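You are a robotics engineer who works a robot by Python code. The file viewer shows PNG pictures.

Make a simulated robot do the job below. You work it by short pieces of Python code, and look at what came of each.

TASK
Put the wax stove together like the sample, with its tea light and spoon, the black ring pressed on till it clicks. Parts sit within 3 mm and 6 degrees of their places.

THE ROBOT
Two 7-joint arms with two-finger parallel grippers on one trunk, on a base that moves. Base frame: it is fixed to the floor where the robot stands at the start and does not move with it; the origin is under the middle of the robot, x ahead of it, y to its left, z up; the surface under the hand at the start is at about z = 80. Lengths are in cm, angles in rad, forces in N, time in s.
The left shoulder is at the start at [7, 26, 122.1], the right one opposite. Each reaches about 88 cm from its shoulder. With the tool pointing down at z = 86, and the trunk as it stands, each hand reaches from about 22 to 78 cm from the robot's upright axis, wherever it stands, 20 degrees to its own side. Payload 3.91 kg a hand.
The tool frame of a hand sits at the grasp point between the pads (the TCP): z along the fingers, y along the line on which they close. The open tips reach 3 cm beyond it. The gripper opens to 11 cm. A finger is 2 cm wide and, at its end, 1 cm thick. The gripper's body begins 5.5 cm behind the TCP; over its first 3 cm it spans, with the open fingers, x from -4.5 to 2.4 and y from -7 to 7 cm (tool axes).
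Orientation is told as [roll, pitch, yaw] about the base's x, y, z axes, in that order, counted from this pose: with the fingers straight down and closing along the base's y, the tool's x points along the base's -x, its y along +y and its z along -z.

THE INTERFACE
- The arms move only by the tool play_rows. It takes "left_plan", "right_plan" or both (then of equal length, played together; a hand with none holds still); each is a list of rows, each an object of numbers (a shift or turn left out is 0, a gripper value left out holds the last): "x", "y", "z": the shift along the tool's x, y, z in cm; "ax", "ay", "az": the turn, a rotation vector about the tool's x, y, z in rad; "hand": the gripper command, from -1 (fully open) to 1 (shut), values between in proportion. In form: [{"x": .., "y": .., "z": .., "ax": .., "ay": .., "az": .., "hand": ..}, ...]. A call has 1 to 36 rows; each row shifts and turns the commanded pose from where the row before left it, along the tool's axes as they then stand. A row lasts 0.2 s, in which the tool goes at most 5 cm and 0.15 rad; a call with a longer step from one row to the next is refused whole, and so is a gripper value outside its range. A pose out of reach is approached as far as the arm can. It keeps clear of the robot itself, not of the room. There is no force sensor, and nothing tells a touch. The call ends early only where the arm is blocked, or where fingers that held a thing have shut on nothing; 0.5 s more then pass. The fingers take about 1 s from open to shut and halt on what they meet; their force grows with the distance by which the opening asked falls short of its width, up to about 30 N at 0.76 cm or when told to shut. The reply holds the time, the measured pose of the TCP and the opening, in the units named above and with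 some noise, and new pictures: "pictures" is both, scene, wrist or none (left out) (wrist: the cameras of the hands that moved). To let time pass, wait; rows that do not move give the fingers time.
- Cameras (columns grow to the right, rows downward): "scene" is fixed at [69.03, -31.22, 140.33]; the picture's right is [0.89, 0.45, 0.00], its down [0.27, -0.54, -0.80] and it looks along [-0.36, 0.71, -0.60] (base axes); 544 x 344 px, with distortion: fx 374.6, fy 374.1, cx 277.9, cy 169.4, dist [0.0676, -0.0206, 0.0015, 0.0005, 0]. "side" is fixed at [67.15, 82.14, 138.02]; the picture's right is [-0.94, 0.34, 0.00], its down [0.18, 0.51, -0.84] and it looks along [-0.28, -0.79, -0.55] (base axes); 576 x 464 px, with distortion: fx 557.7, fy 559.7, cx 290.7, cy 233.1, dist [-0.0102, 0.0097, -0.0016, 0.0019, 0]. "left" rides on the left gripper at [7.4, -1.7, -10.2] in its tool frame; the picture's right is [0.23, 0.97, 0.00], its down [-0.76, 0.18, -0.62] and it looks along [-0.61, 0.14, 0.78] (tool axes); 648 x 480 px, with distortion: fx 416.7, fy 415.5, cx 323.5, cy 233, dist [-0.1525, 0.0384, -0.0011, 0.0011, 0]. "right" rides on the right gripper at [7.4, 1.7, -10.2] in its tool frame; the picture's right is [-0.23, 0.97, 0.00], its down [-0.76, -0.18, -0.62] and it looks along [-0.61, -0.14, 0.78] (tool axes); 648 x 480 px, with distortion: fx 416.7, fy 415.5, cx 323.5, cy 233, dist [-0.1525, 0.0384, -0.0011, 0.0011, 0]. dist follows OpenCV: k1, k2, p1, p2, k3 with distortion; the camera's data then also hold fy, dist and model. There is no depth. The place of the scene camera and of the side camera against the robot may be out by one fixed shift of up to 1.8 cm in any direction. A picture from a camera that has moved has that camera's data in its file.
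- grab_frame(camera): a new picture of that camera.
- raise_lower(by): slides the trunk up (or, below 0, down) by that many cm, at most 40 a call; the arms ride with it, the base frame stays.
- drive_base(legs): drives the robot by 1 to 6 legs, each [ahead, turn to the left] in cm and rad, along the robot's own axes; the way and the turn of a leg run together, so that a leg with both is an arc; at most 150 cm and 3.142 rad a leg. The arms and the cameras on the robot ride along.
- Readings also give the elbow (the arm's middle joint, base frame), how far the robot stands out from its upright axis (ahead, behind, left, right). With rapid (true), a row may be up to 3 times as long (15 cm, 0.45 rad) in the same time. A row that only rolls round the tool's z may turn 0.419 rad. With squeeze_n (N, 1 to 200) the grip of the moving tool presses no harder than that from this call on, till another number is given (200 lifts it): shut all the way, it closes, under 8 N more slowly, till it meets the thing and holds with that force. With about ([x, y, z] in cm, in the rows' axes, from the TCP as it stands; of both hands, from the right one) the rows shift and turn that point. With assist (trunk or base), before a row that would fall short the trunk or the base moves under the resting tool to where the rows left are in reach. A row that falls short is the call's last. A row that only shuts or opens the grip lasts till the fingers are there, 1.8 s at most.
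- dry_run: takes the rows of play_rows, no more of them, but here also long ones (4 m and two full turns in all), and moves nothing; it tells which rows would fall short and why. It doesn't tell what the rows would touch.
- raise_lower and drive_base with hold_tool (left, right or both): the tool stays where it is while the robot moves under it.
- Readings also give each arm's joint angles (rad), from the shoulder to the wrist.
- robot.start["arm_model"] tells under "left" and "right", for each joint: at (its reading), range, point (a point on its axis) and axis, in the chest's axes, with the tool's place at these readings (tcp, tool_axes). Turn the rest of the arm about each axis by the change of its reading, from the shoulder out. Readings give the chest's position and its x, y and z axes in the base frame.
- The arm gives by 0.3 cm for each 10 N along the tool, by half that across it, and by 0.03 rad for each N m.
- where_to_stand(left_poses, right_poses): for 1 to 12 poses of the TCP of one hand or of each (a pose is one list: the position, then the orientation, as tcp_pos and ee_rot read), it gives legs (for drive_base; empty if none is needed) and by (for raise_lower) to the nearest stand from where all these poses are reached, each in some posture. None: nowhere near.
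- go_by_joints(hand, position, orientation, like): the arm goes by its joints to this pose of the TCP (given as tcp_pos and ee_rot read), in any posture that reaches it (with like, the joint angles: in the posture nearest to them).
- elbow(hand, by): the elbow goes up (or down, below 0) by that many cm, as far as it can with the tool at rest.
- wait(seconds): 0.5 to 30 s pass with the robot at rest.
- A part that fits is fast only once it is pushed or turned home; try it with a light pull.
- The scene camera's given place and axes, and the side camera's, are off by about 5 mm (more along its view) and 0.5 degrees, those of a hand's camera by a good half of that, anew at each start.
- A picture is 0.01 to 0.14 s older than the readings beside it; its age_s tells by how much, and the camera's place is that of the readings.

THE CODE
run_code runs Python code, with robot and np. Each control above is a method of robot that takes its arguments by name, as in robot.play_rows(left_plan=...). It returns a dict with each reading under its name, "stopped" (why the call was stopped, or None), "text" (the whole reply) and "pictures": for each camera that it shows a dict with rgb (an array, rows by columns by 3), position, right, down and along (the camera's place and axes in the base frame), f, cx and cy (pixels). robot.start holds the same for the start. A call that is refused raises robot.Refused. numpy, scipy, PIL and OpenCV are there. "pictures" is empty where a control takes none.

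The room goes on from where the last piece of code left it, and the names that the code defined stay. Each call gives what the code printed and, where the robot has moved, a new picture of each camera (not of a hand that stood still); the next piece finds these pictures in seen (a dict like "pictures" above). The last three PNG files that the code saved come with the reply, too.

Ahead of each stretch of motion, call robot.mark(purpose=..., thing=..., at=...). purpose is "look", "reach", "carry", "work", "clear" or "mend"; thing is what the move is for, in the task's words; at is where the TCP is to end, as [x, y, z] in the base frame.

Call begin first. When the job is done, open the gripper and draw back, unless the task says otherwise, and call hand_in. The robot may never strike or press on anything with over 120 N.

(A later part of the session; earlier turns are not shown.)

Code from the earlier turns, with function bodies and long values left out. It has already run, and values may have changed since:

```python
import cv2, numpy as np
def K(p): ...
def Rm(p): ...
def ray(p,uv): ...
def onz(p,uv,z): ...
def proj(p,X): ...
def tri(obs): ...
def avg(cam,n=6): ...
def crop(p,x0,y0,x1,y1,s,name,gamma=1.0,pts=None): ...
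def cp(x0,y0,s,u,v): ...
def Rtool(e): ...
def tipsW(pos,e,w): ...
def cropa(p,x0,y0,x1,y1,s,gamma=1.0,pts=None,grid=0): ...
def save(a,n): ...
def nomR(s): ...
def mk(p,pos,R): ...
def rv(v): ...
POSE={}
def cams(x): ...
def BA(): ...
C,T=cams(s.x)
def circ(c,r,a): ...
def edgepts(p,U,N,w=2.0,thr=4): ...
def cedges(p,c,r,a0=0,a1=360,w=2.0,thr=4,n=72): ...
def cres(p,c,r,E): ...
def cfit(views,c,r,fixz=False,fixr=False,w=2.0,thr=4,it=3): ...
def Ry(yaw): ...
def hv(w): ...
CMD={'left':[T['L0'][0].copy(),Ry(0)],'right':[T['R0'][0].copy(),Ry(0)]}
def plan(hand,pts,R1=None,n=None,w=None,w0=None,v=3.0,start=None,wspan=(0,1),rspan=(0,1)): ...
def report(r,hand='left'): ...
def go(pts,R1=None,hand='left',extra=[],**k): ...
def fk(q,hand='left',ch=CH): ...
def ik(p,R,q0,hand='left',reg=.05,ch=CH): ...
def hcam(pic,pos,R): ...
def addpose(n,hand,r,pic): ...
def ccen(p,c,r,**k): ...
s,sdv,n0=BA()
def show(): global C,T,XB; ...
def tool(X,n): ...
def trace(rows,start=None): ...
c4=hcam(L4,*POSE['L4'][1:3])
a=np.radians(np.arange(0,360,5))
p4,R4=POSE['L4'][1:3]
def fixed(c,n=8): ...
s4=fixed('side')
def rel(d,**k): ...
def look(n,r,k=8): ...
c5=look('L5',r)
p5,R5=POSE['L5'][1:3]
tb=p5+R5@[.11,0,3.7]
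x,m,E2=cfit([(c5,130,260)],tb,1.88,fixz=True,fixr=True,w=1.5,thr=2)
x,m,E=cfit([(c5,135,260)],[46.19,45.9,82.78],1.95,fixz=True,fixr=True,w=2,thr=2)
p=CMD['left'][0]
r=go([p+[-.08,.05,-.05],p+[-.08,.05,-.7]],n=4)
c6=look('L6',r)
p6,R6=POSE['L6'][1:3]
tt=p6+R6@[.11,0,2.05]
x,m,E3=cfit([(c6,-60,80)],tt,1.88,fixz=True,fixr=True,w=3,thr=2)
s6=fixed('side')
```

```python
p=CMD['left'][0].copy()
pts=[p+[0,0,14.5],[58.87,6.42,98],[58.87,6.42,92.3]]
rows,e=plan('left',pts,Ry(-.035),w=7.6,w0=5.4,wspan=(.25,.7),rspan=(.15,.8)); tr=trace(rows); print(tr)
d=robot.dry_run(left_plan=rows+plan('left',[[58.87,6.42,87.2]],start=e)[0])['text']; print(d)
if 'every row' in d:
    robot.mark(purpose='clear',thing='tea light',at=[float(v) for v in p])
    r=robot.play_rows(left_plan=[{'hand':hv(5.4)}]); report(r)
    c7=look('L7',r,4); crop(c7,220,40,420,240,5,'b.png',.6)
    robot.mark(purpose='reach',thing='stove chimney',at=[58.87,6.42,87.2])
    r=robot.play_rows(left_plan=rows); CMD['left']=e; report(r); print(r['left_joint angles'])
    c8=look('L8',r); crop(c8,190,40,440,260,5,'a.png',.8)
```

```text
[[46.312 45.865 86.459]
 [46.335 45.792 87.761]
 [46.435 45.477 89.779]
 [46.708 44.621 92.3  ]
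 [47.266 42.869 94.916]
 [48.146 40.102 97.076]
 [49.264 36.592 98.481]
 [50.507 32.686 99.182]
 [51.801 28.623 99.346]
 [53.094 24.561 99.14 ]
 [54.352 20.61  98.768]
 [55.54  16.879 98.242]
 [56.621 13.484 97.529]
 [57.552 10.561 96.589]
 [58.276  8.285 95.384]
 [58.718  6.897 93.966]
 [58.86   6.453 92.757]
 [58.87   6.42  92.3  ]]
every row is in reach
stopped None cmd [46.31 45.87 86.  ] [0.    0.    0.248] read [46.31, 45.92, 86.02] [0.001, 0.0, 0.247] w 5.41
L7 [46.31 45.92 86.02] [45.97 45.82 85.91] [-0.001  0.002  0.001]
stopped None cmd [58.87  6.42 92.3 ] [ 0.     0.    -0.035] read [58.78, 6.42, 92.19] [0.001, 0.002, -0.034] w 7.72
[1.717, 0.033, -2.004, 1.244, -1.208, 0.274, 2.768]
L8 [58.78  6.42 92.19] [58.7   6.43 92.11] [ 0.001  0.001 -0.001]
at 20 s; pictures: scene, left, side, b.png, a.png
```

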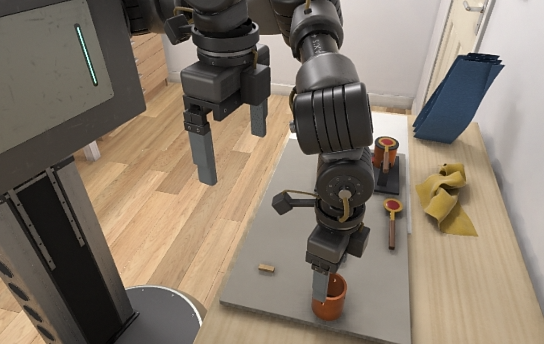

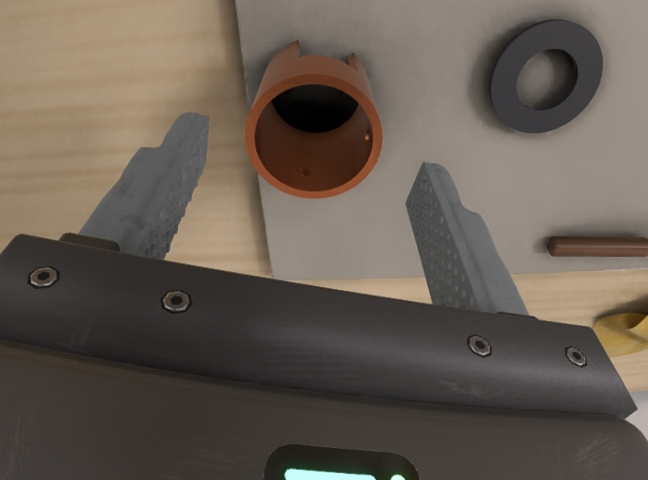

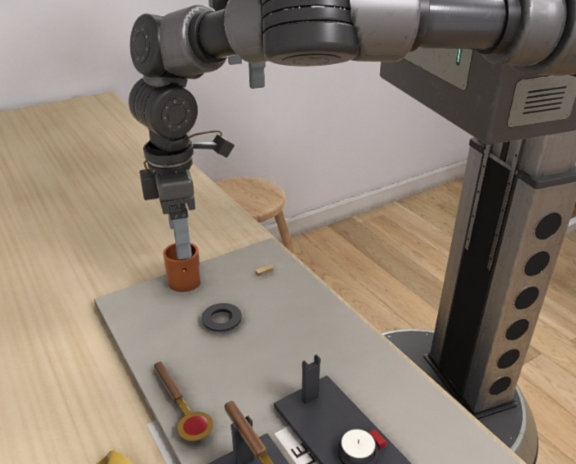

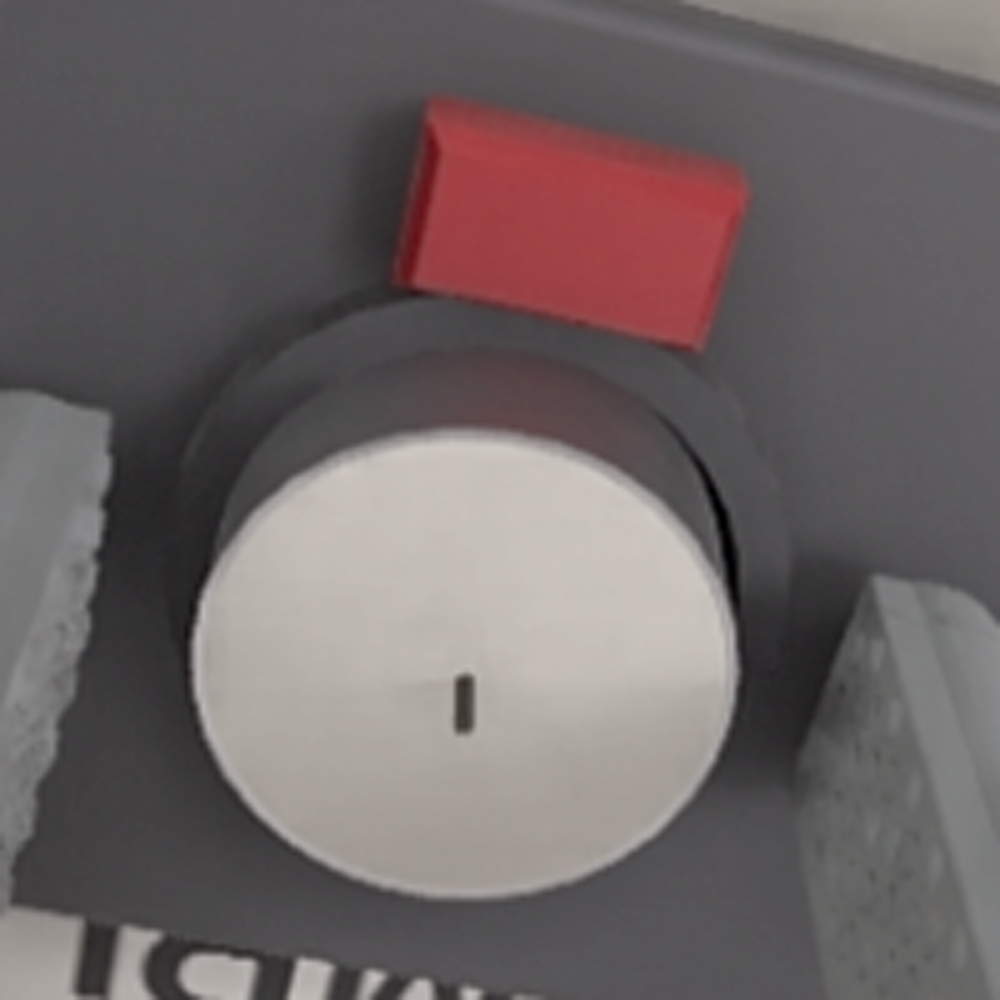

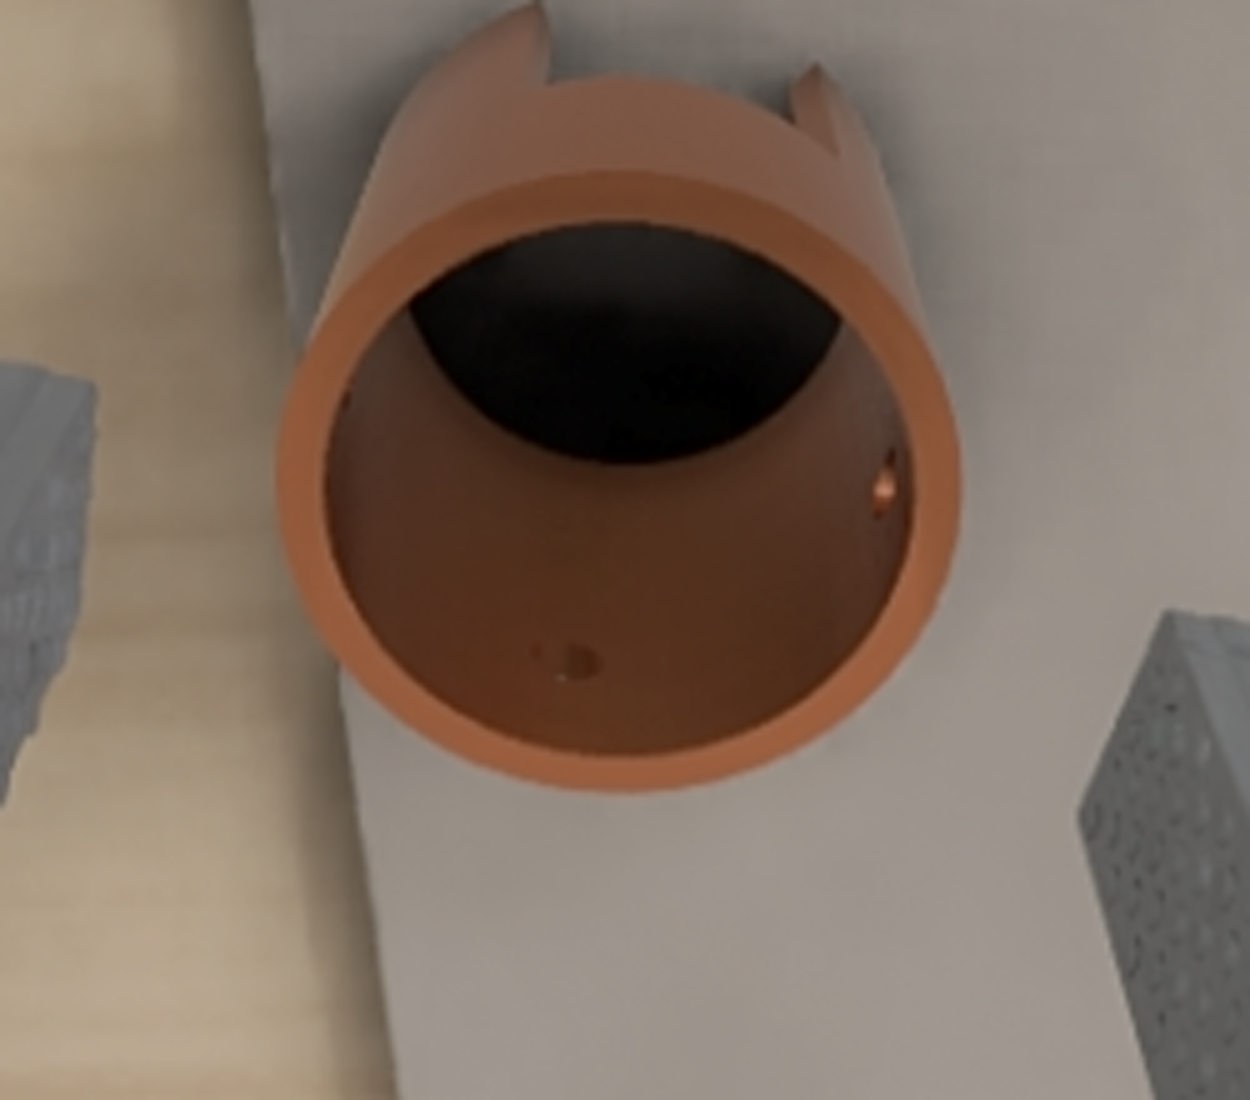

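```python
xo,m,E=cfit([c8],[58.87,6.42,87.4],2.8,fixz=True,w=5); print('top out',xo,m)
xi,m,E=cfit([c8],xo[:3],2.4,fixz=True,w=3); print('top in',xi,m)
xb,m,E=cfit([(c8,-50,65)],[xi[0],xi[1],81.42],xi[3],fixz=True,fixr=True,w=4,thr=2); print('bot in',xb,m)
print(cfit([(c8,-50,65)],xb[:3],xi[3],fixz=True,w=4,thr=2)[:2])
N=onz(c8,[cp(190,40,5,537,0),cp(190,40,5,819,62)],81.42); print(N,np.degrees(np.arctan2(-(N[1]-N[0])[0],(N[1]-N[0])[1])),np.degrees(np.arctan2(*(xb[:2]-N.mean(0)[:2])[::-1])))
print('ring',cfit([c8],[55.27,17.89,82.3],3.0,fixz=True,w=4)[:2],cfit([c8],[55.27,17.89,82.3],1.6,fixz=True,w=4)[:2])
s8=fixed('side'); print('tea',cfit([s8],[46.17,45.88,83.9],1.88,fixz=True,w=2)[:2])
Kc=onz(c4,[cp(190,40,5,531,180),cp(190,40,5,804,245)],83.1); print('key',Kc,np.linalg.norm(Kc[1]-Kc[0]),np.degrees(np.arctan2(-(Kc[1]-Kc[0])[0],(Kc[1]-Kc[0])[1])))
crop(c8,470,0,630,150,6,'a.png',.6)
```

```text
top out [58.799  6.397 87.4    2.771] 0.10041050823534281
top in [58.802  6.4   87.4    2.388] 0.09856433172718342
bot in [58.79   6.388 81.42   2.388] 0.09484506874538412
(array([58.784,  6.388, 81.42 ,  2.393]), np.float64(0.0498207784873903))
[[56.381  5.028 81.42 ]
 [56.429  7.881 81.42 ]] -0.9679335219392933 -1.5886722855889237
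ring (array([55.291, 17.801, 82.3  ,  2.975]), np.float64(0.10838652810597629)) (array([55.299, 17.803, 82.3  ,  1.632]), np.float64(0.09853999695445564))
tea (array([46.139, 45.756, 83.9  ,  1.899]), np.float64(0.09522085109532322))
key [[44.184 44.278 83.1  ]
 [43.677 46.373 83.1  ]] 2.1557324337387618 13.593201231654417
at 20 s; pictures: a.png
```

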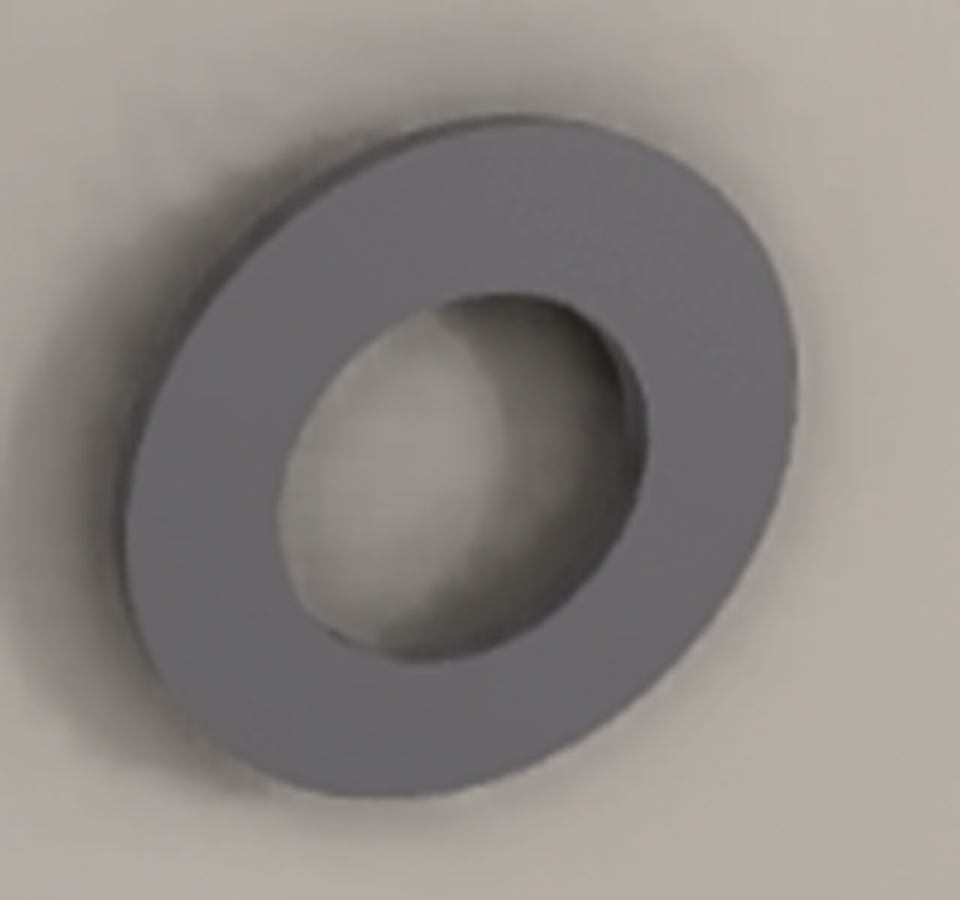

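```python
for nm,q,z in[('s4',s4,86.29),('s6',s6,83.95),('s8',s8,83.95)]:
    print(nm,cfit([(q,-120,90)],[46.1,45.95,z],1.88,fixz=True,w=2)[:2])
print('start',cfit([C['side']],[49.08,12.87,83.08],1.88,fixz=True,w=2)[:2])
for nm,q in[('c4',c4),('c5',c5),('c6',c6),('c7',c7)]:
    print(nm,cfit([(q,110,160),(q,225,275)],[46.19,45.9,82.78],2.33,fixz=True,fixr=True,w=3,thr=1)[:2])
print('c7 tea',cfit([(c7,-80,100)],[46.19,45.85,83.95],1.88,fixz=True,w=3,thr=2)[:2])
save(np.hstack([cropa(q,330,420,392,464,10,.5,np.r_[proj(s4,circ([46.155,45.9,82.8],2.33,a))]) for q in(C['side'],s8)]),'a.png')
```

```text
s4 (array([46.039, 46.101, 86.29 ,  1.874]), np.float64(0.09830123820943967))
s6 (array([46.18 , 45.797, 83.95 ,  1.882]), np.float64(0.10056621408936597))
s8 (array([46.163, 45.787, 83.95 ,  1.893]), np.float64(0.007362562737820051))
start (array([49.056, 12.854, 83.08 ,  1.951]), np.float64(0.09889380998987038))
c4 (array([46.17 , 45.905, 82.78 ,  2.33 ]), np.float64(0.15002785687981401))
c5 (array([46.177, 45.899, 82.78 ,  2.33 ]), np.float64(0.39700244814702074))
c6 (array([46.126, 45.863, 82.78 ,  2.33 ]), np.float64(0.37881261269118816))
c7 (array([46.171, 45.927, 82.78 ,  2.33 ]), np.float64(0.24655379564277502))
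c7 tea (array([46.263, 45.896, 83.95 ,  1.908]), np.float64(0.0981663051486833))
at 20 s; pictures: a.png
```

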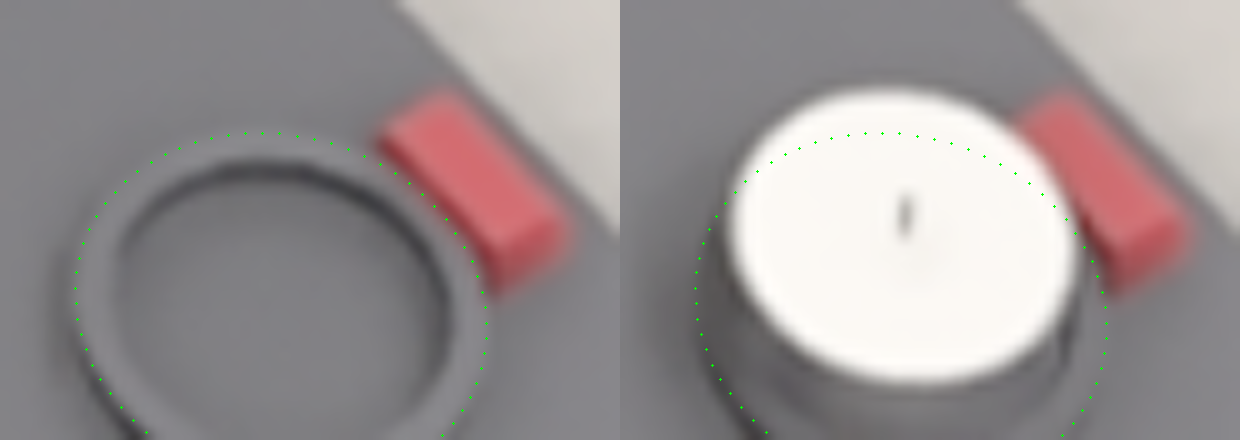

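```python
rows,e=plan('left',[[58.84,6.39,87.3]],Ry(-.023),n=5)
r=robot.play_rows(left_plan=rows+[{'hand':1}],squeeze_n=15); CMD['left']=e; report(r)
c9=look('L9',r)
xo,m,E=cfit([c9],[58.8,6.39,87.4],2.39,fixz=True,w=5); print('top in',xo,m,tool(xo[:3],'L9'))
xb,m,E2=cfit([(c9,-30,50)],[xo[0],xo[1],81.42],xo[3],fixz=True,fixr=True,w=4,thr=2); print('bot in',xb,m,tool(xb[:3],'L9'))
crop(c9,190,50,440,300,4,'a.png',.8,np.r_[E[0],E2[0]])
```

```text
stopped None cmd [58.84  6.39 87.3 ] [ 0.     0.    -0.023] read [58.94, 6.5, 87.32] [0.0, 0.003, -0.026] w 5.59
L9 [58.94  6.5  87.32] [58.9   6.33 87.36] [ 0.001  0.001 -0.001]
top in [58.944  6.449 87.4    2.39 ] 0.10147515387628629 [-0.013 -0.009 -0.07 ]
bot in [58.931  6.43  81.42   2.39 ] 0.10020061489247663 [-0.017 -0.026  5.91 ]
at 23 s; pictures: scene, left, side, a.png
```

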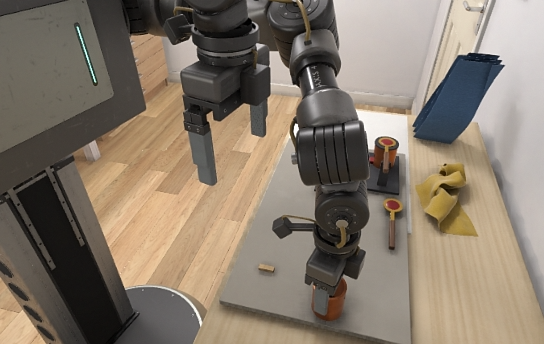

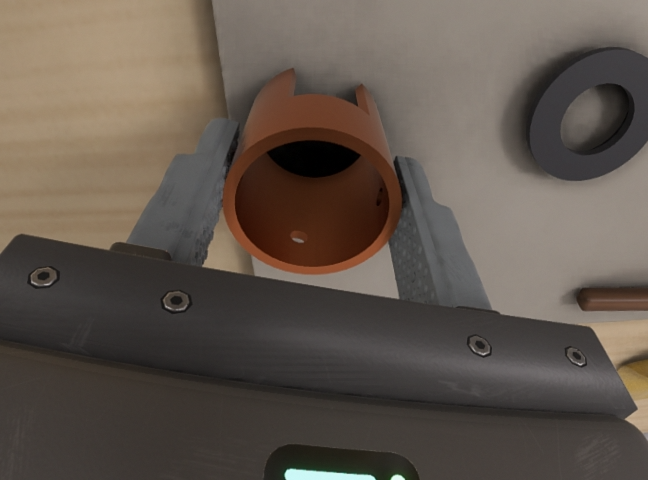

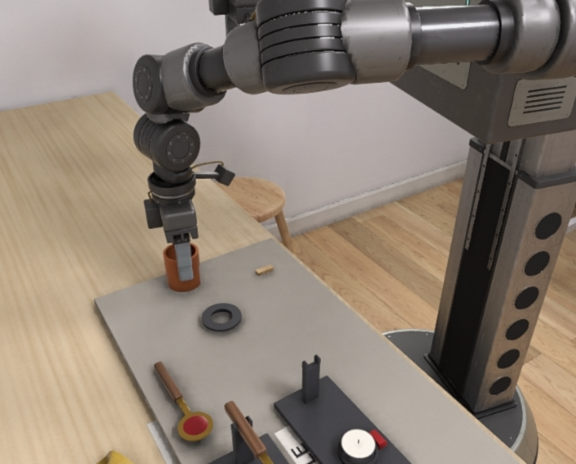

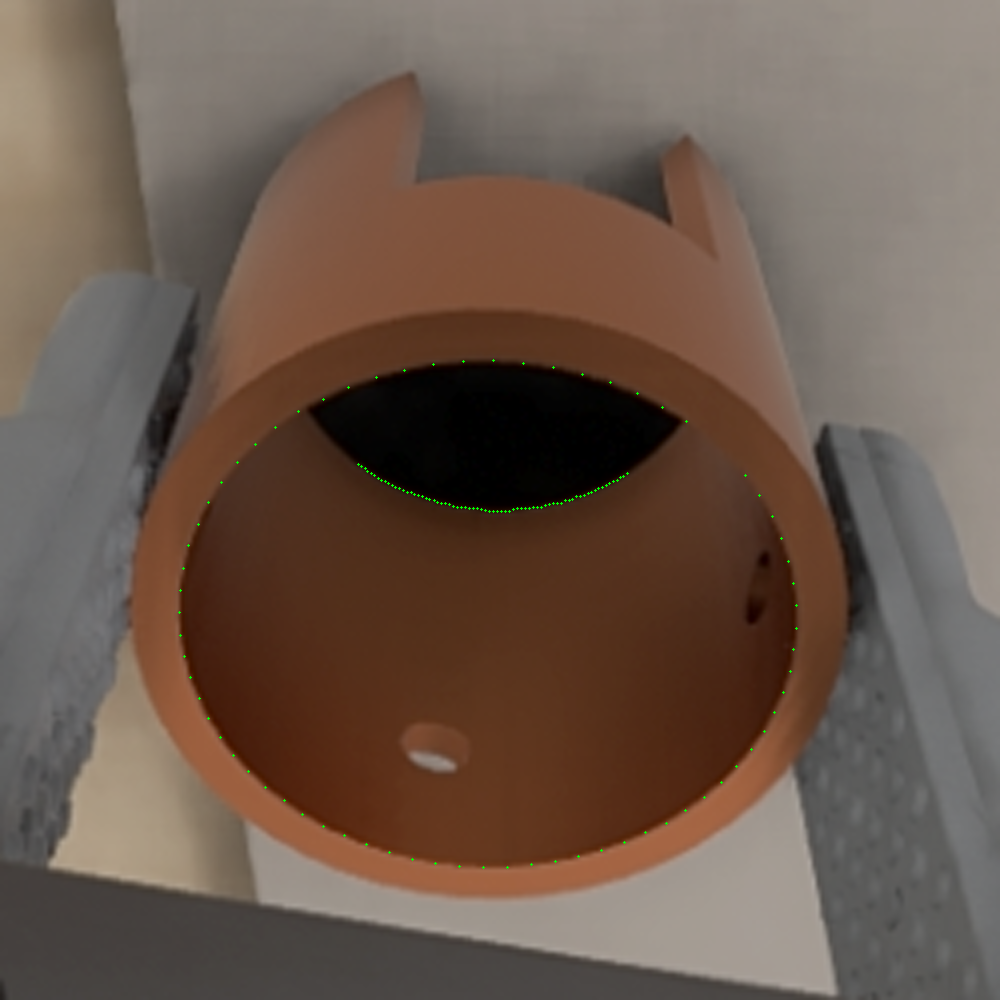

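```python
N=tool(onz(c9,[cp(190,50,4,412,70),cp(190,50,4,688,132)],81.42),'L9'); print(N)
p=CMD['left'][0].copy(); YB=np.radians(14.1)
pts=[p+[0,0,10],[46.2,45.88,104],[46.2,45.88,91.2]]
rows,e=plan('left',pts,Ry(YB)); tr=trace(rows); print(tr)
near=tr[(tr[:,1]>32.5)&(tr[:,1]<41.5)]; assert near[:,2].min()>97.5
robot.mark(purpose='carry',thing='stove chimney',at=[46.2,45.9,88.2])
r=go(pts,Ry(YB)); c10=look('L10',r)
crop(c10,220,20,420,200,6,'a.png',.6,proj(c10,circ([46.18,45.9,82.78],2.33,a)))
```

```text
[[ 2.376 -1.421  5.917]
 [ 2.396  1.387  5.916]]
[[ 58.836   6.401  87.775]
 [ 58.784   6.564  89.116]
 [ 58.575   7.218  91.117]
 [ 58.093   8.725  93.391]
 [ 57.315  11.153  95.519]
 [ 56.305  14.31   97.299]
 [ 55.134  17.969  98.716]
 [ 53.862  21.943  99.812]
 [ 52.537  26.083 100.641]
 [ 51.198  30.264 101.194]
 [ 49.884  34.37  101.331]
 [ 48.645  38.242 100.875]
 [ 47.567  41.609  99.613]
 [ 46.789  44.04   97.51 ]
 [ 46.383  45.309  95.086]
 [ 46.235  45.77   93.024]
 [ 46.202  45.873  91.675]
 [ 46.2    45.88   91.2  ]]
stopped None cmd [46.2  45.88 91.2 ] [0.    0.    0.246] read [46.13, 45.84, 91.06] [-0.001, 0.0, 0.244] w 5.59
L10 [46.13 45.84 91.06] [46.1  45.86 91.08] [0.001 0.001 0.   ]
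at 27 s; pictures: scene, left, side, a.png
```

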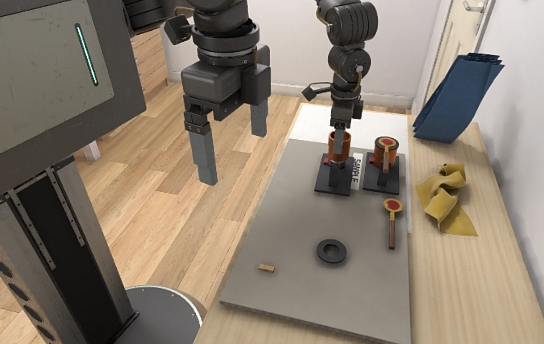

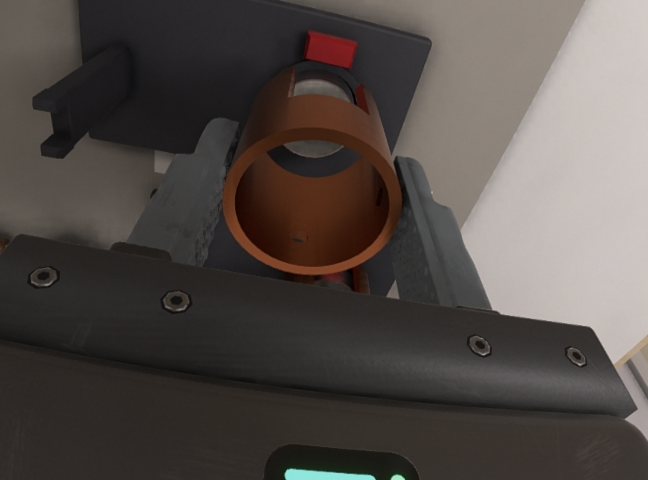

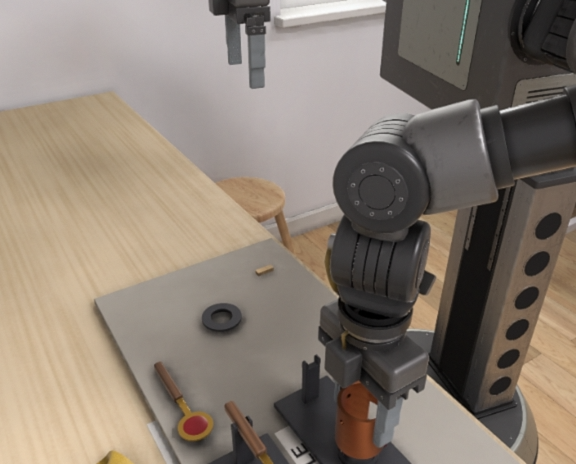

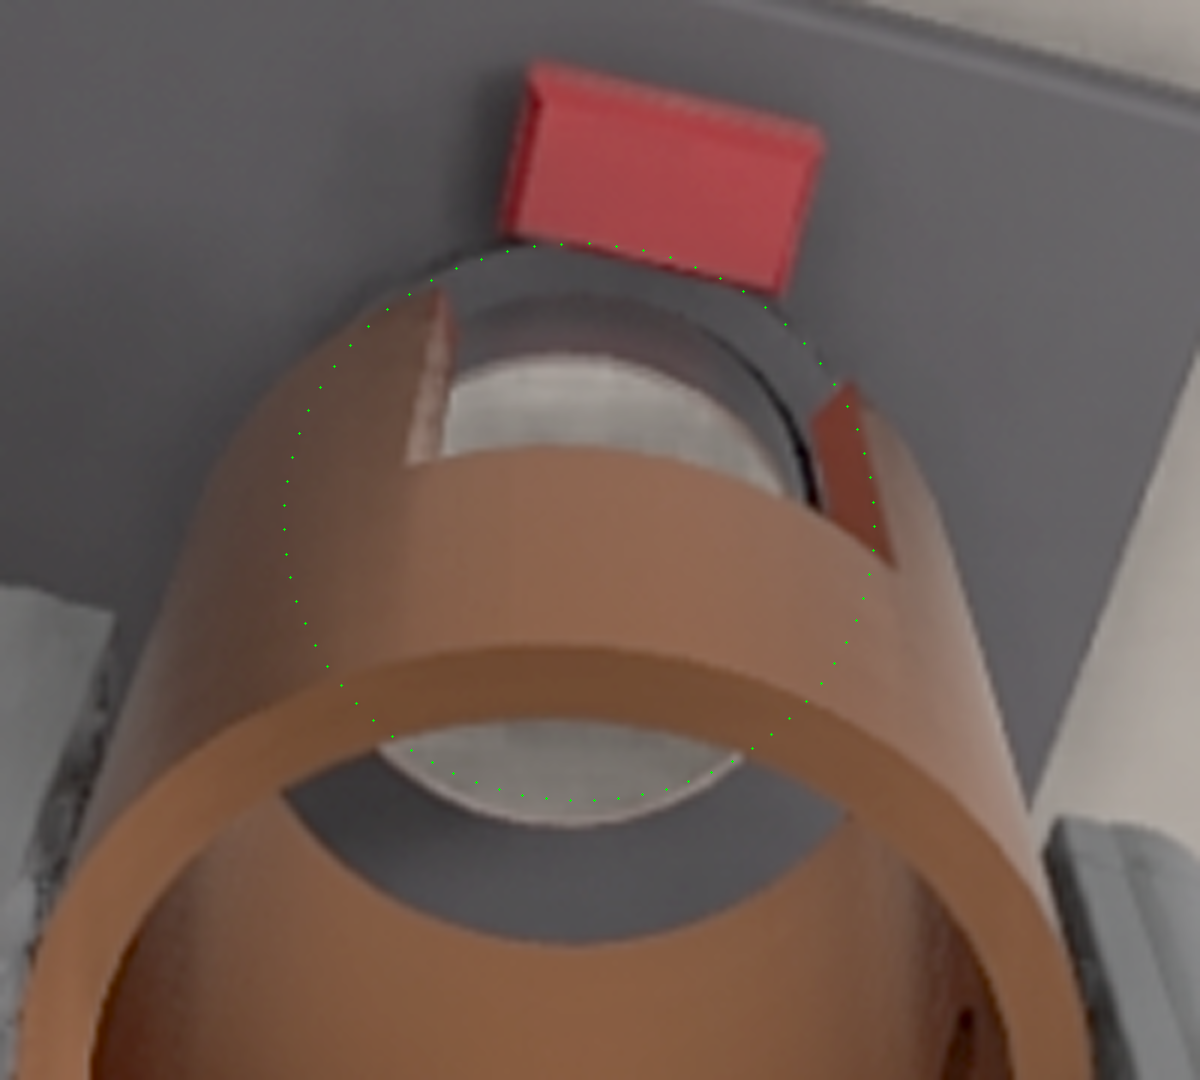

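```python
Kc10=onz(c10,[cp(220,20,6,499,230),cp(220,20,6,781,297)],83.1); print(Kc10,Kc)
r=rel([-.01,.04,-1.95],n=4); c11=look('L11',r); p11,R11=POSE['L11'][1:3]
cb=p11+R11@[-.017,-.02,5.91]
xb,m,E2=cfit([(c11,-15,65)],cb,2.39,fixz=True,fixr=True,w=2,thr=2); print('bot in',xb,m,tool(xb[:3],'L11'))
crop(c11,260,35,390,125,9,'a.png',.6,proj(c11,circ([46.18,45.9,82.75],2.33,a)))
s11=fixed('side'); crop(s11,325,405,400,464,14,'b.png',.6,np.r_[proj(s4,circ(cb,2.79,a))])
```

```text
[[44.196 44.252 83.1  ]
 [43.69  46.313 83.1  ]] [[44.184 44.278 83.1  ]
 [43.677 46.373 83.1  ]]
stopped None cmd [46.19 45.92 89.25] [0.    0.    0.246] read [46.29, 46.08, 89.25] [-0.001, 0.0, 0.244] w 5.59
L11 [46.29 46.08 89.25] [46.1  45.98 89.27] [ 0.     0.001 -0.001]
bot in [46.153 46.111 83.345  2.39 ] 0.29679440892971837 [0.074 0.081 5.91 ]
at 28 s; pictures: scene, left, side, a.png, b.png
```

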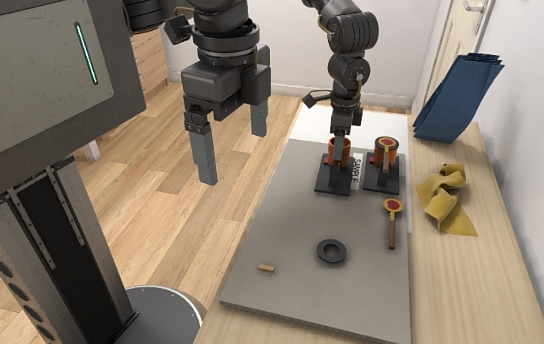

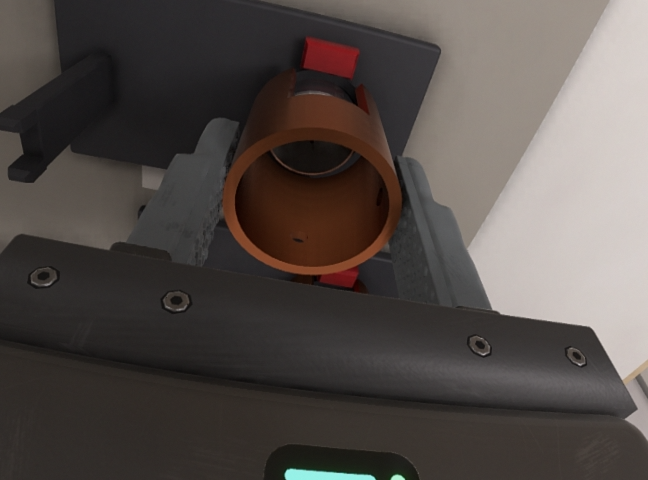

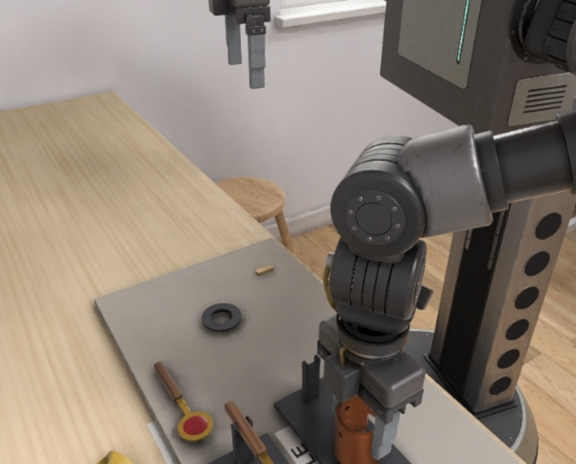

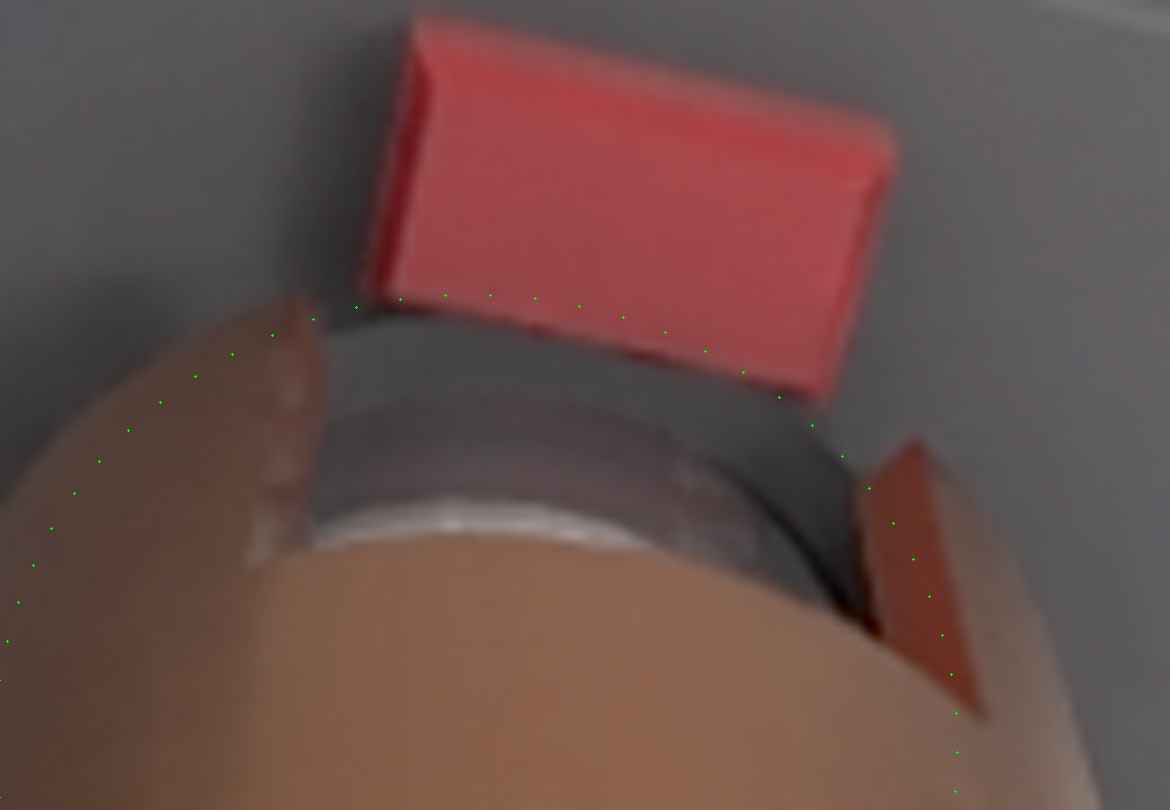

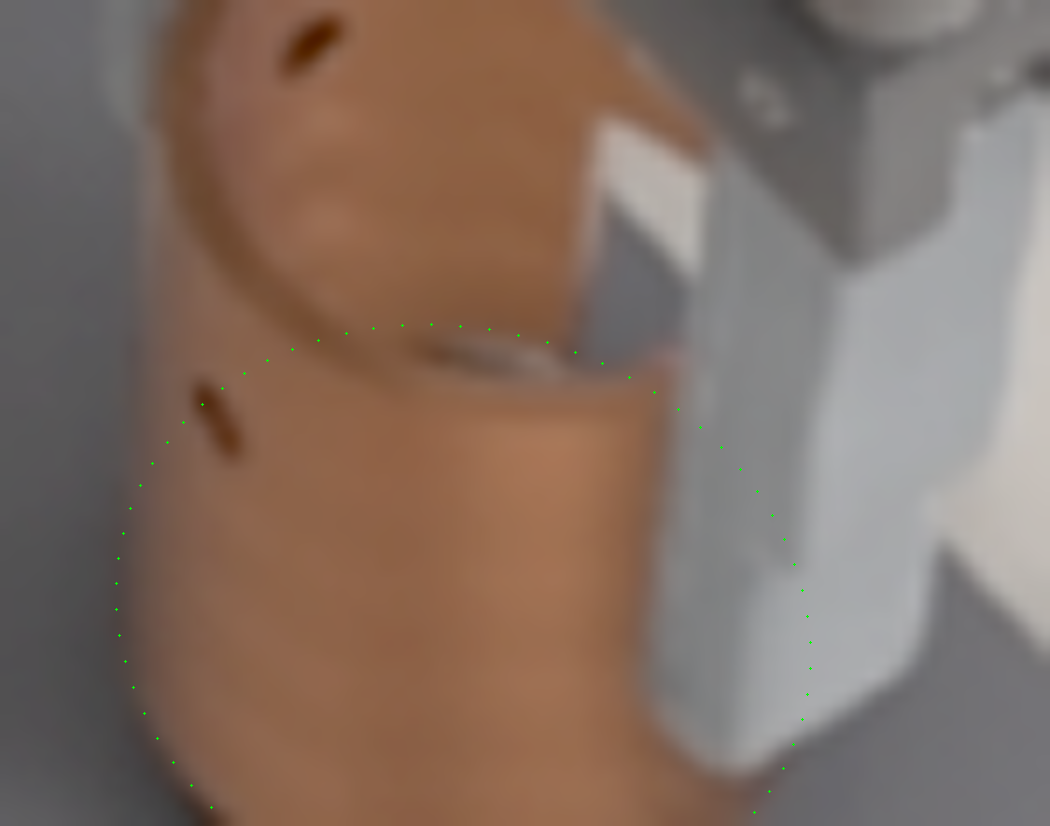

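```python
Kc11=onz(c11,[cp(260,35,9,362,293),cp(260,35,9,826,404)],83.1); print(Kc11,Kc11-Kc,Kc11-Kc10)
print('key in tool',tool(Kc11,'L11'))
print('notch',tool(onz(c11,[cp(260,35,9,302,290),cp(260,35,9,919,433),cp(260,35,9,329,370),cp(260,35,9,853,492)],cb[2]),'L11'))
seat11=np.array([46.18,45.905,82.78])+(Kc11-Kc).mean(0); print(seat11,cb,tool(seat11,'L11'))
print('seat edge pts',[np.linalg.norm((onz(c11,cp(260,35,9,*u),82.78)-seat11)[:2]) for u in[(345,327),(400,316),(850,470),(810,432)]])
```

```text
[[44.224 44.367 83.1  ]
 [43.723 46.437 83.1  ]] [[0.04  0.09  0.   ]
 [0.046 0.064 0.   ]] [[0.027 0.116 0.   ]
 [0.034 0.124 0.   ]]
key in tool [[ 2.368 -1.144  6.156]
 [ 2.353  0.986  6.153]]
notch [[ 2.396 -1.405  5.911]
 [ 2.398  1.388  5.908]
 [ 2.072 -1.219  5.911]
 [ 2.065  1.176  5.908]]
[46.223 45.982 82.78 ] [46.266 46.034 83.345] [ 0.038 -0.06   6.475]
seat edge pts [np.float64(2.3499293916879864), np.float64(2.3453104579519075), np.float64(2.3295119440888428), np.float64(2.3280868352318356)]
at 28 s; pictures: none, as the robot has not moved
```

```python
p=CMD['left'][0]
r=go([p+[-.03,-.06,-.2],p+[-.03,-.06,-1.1]],n=5); c12=look('L12',r)
crop(c12,260,40,390,130,9,'a.png',.6)
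save(np.hstack([cropa(c,215,30,410,285,3,.7) for c in (c11,c12)]),'b.png')
```

```text
stopped None cmd [46.16 45.86 88.15] [0.    0.    0.246] read [46.15, 45.89, 88.28] [0.001, 0.0, 0.244] w 5.59
L12 [46.15 45.89 88.28] [46.17 45.8  88.38] [0.001 0.003 0.   ]
at 30 s; pictures: scene, left, side, a.png, b.png
```

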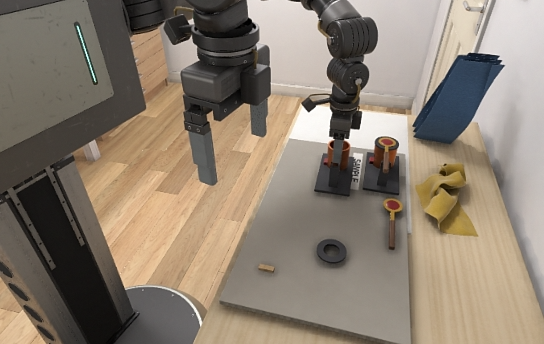

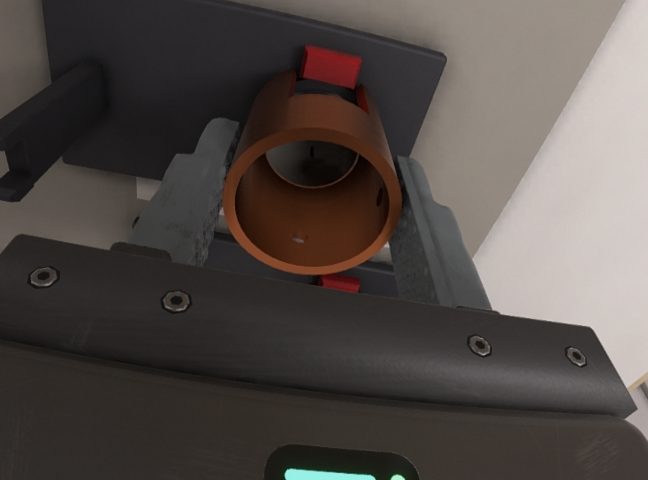

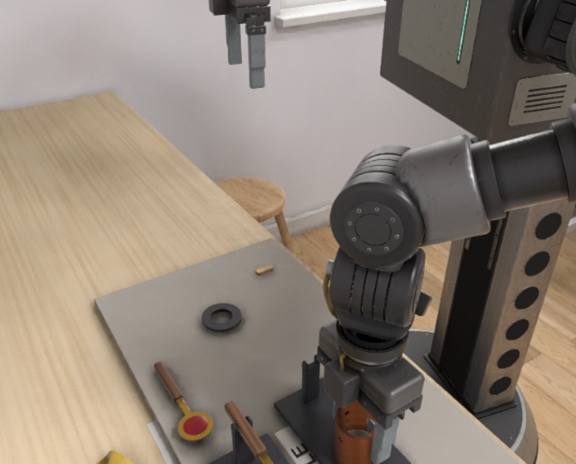

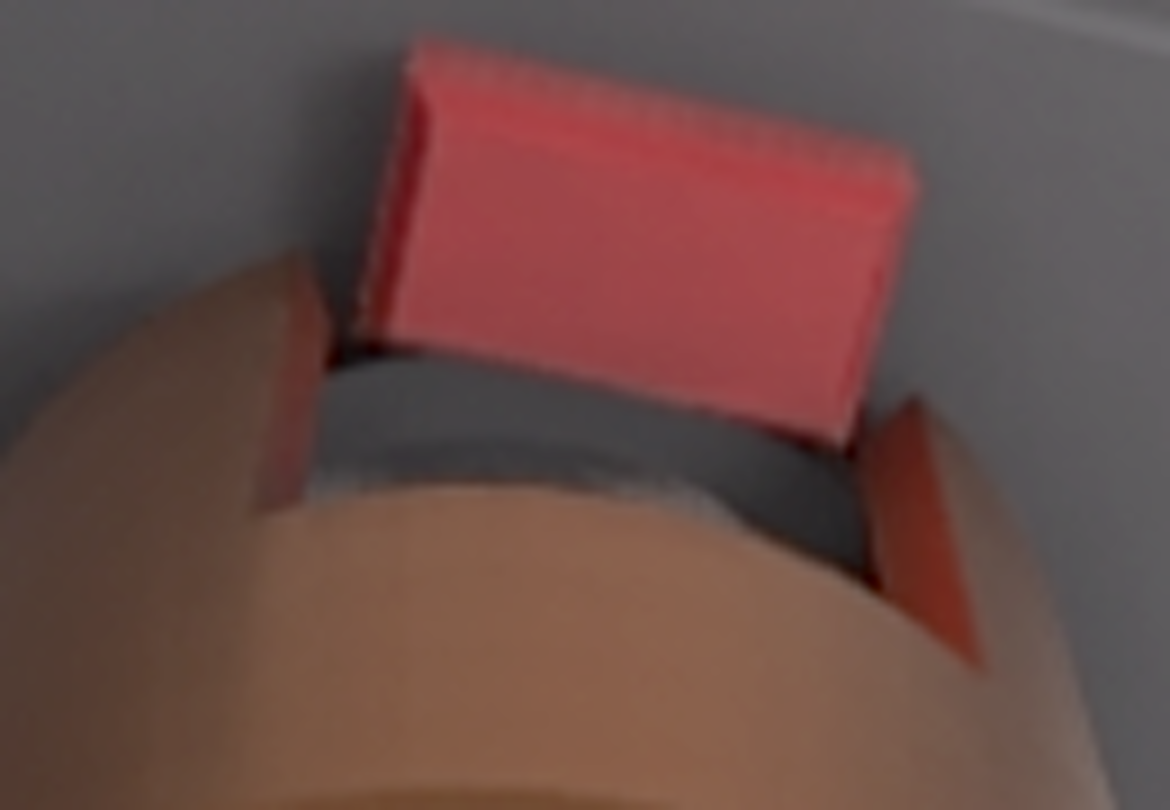

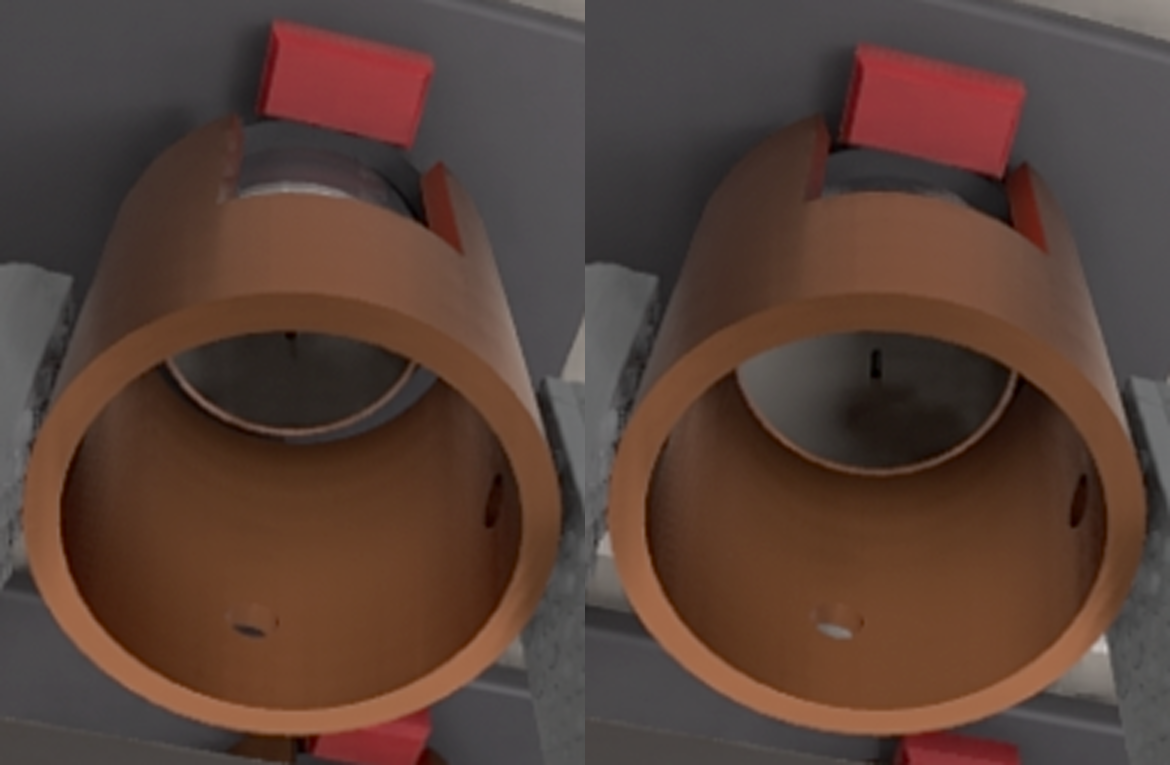

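```python
p=CMD['left'][0].copy()
pts=[p+[0,0,12.5],[55.3,17.85,97],[55.3,17.85,87.6]]
rows,e=plan('left',pts,Ry(0),rspan=(.25,.85),v=2.7); tr=trace(rows); print(tr)
d=robot.dry_run(left_plan=rows+plan('left',[[55.3,17.85,84.6]],start=e)[0])['text']; print(d)
if 'every row' in d:
    robot.mark(purpose='clear',thing='stove chimney',at=[float(v) for v in p])
    r=robot.play_rows(left_plan=[{'hand':hv(7.8)}]); report(r)
    c13=look('L13',r,4); crop(c13,200,30,430,290,4,'b.png',.6)
    x13,m,E=cfit([c13],[46.17,45.88,88.33],2.39,fixz=True,w=5); print('top in',x13,m,tool(x13[:3],'L13'))
    robot.mark(purpose='reach',thing='black ring',at=[55.3,17.85,84.65])
    r=robot.play_rows(left_plan=rows); CMD['left']=e; report(r); print(r['left_joint angles'])
    c14=look('L14',r); crop(c14,190,40,440,260,5,'a.png',.6)
```

```text
[[46.162 45.855 88.621]
 [46.186 45.781 89.95 ]
 [46.292 45.455 91.989]
 [46.592 44.535 94.484]
 [47.227 42.59  96.885]
 [48.204 39.595 98.463]
 [49.364 36.043 99.04 ]
 [50.575 32.329 98.883]
 [51.774 28.656 98.269]
 [52.905 25.191 97.241]
 [53.893 22.163 95.7  ]
 [54.64  19.872 93.65 ]
 [55.078 18.532 91.379]
 [55.255 17.989 89.395]
 [55.297 17.859 88.071]
 [55.3   17.85  87.6  ]]
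every row is in reach
stopped None cmd [46.16 45.86 88.15] [0.    0.    0.246] read [46.06, 46.0, 88.06] [0.001, 0.0, 0.244] w 7.76
L13 [46.06 46.   88.06] [46.01 45.96 88.11] [ 0.001  0.    -0.   ]
top in [46.027 45.934 88.33   2.381] 0.10245108053325064 [ 0.033 -0.05  -0.257]
stopped None cmd [55.3  17.85 87.6 ] [0. 0. 0.] read [55.1, 17.88, 87.59] [0.002, 0.001, 0.001] w 7.76
[1.672, 0.337, -2.047, 1.566, -1.131, 0.096, 2.8]
L14 [55.1  17.88 87.59] [55.04 17.86 87.51] [-0.    -0.001  0.001]
at 34 s; pictures: scene, left, side, b.png, a.png
```

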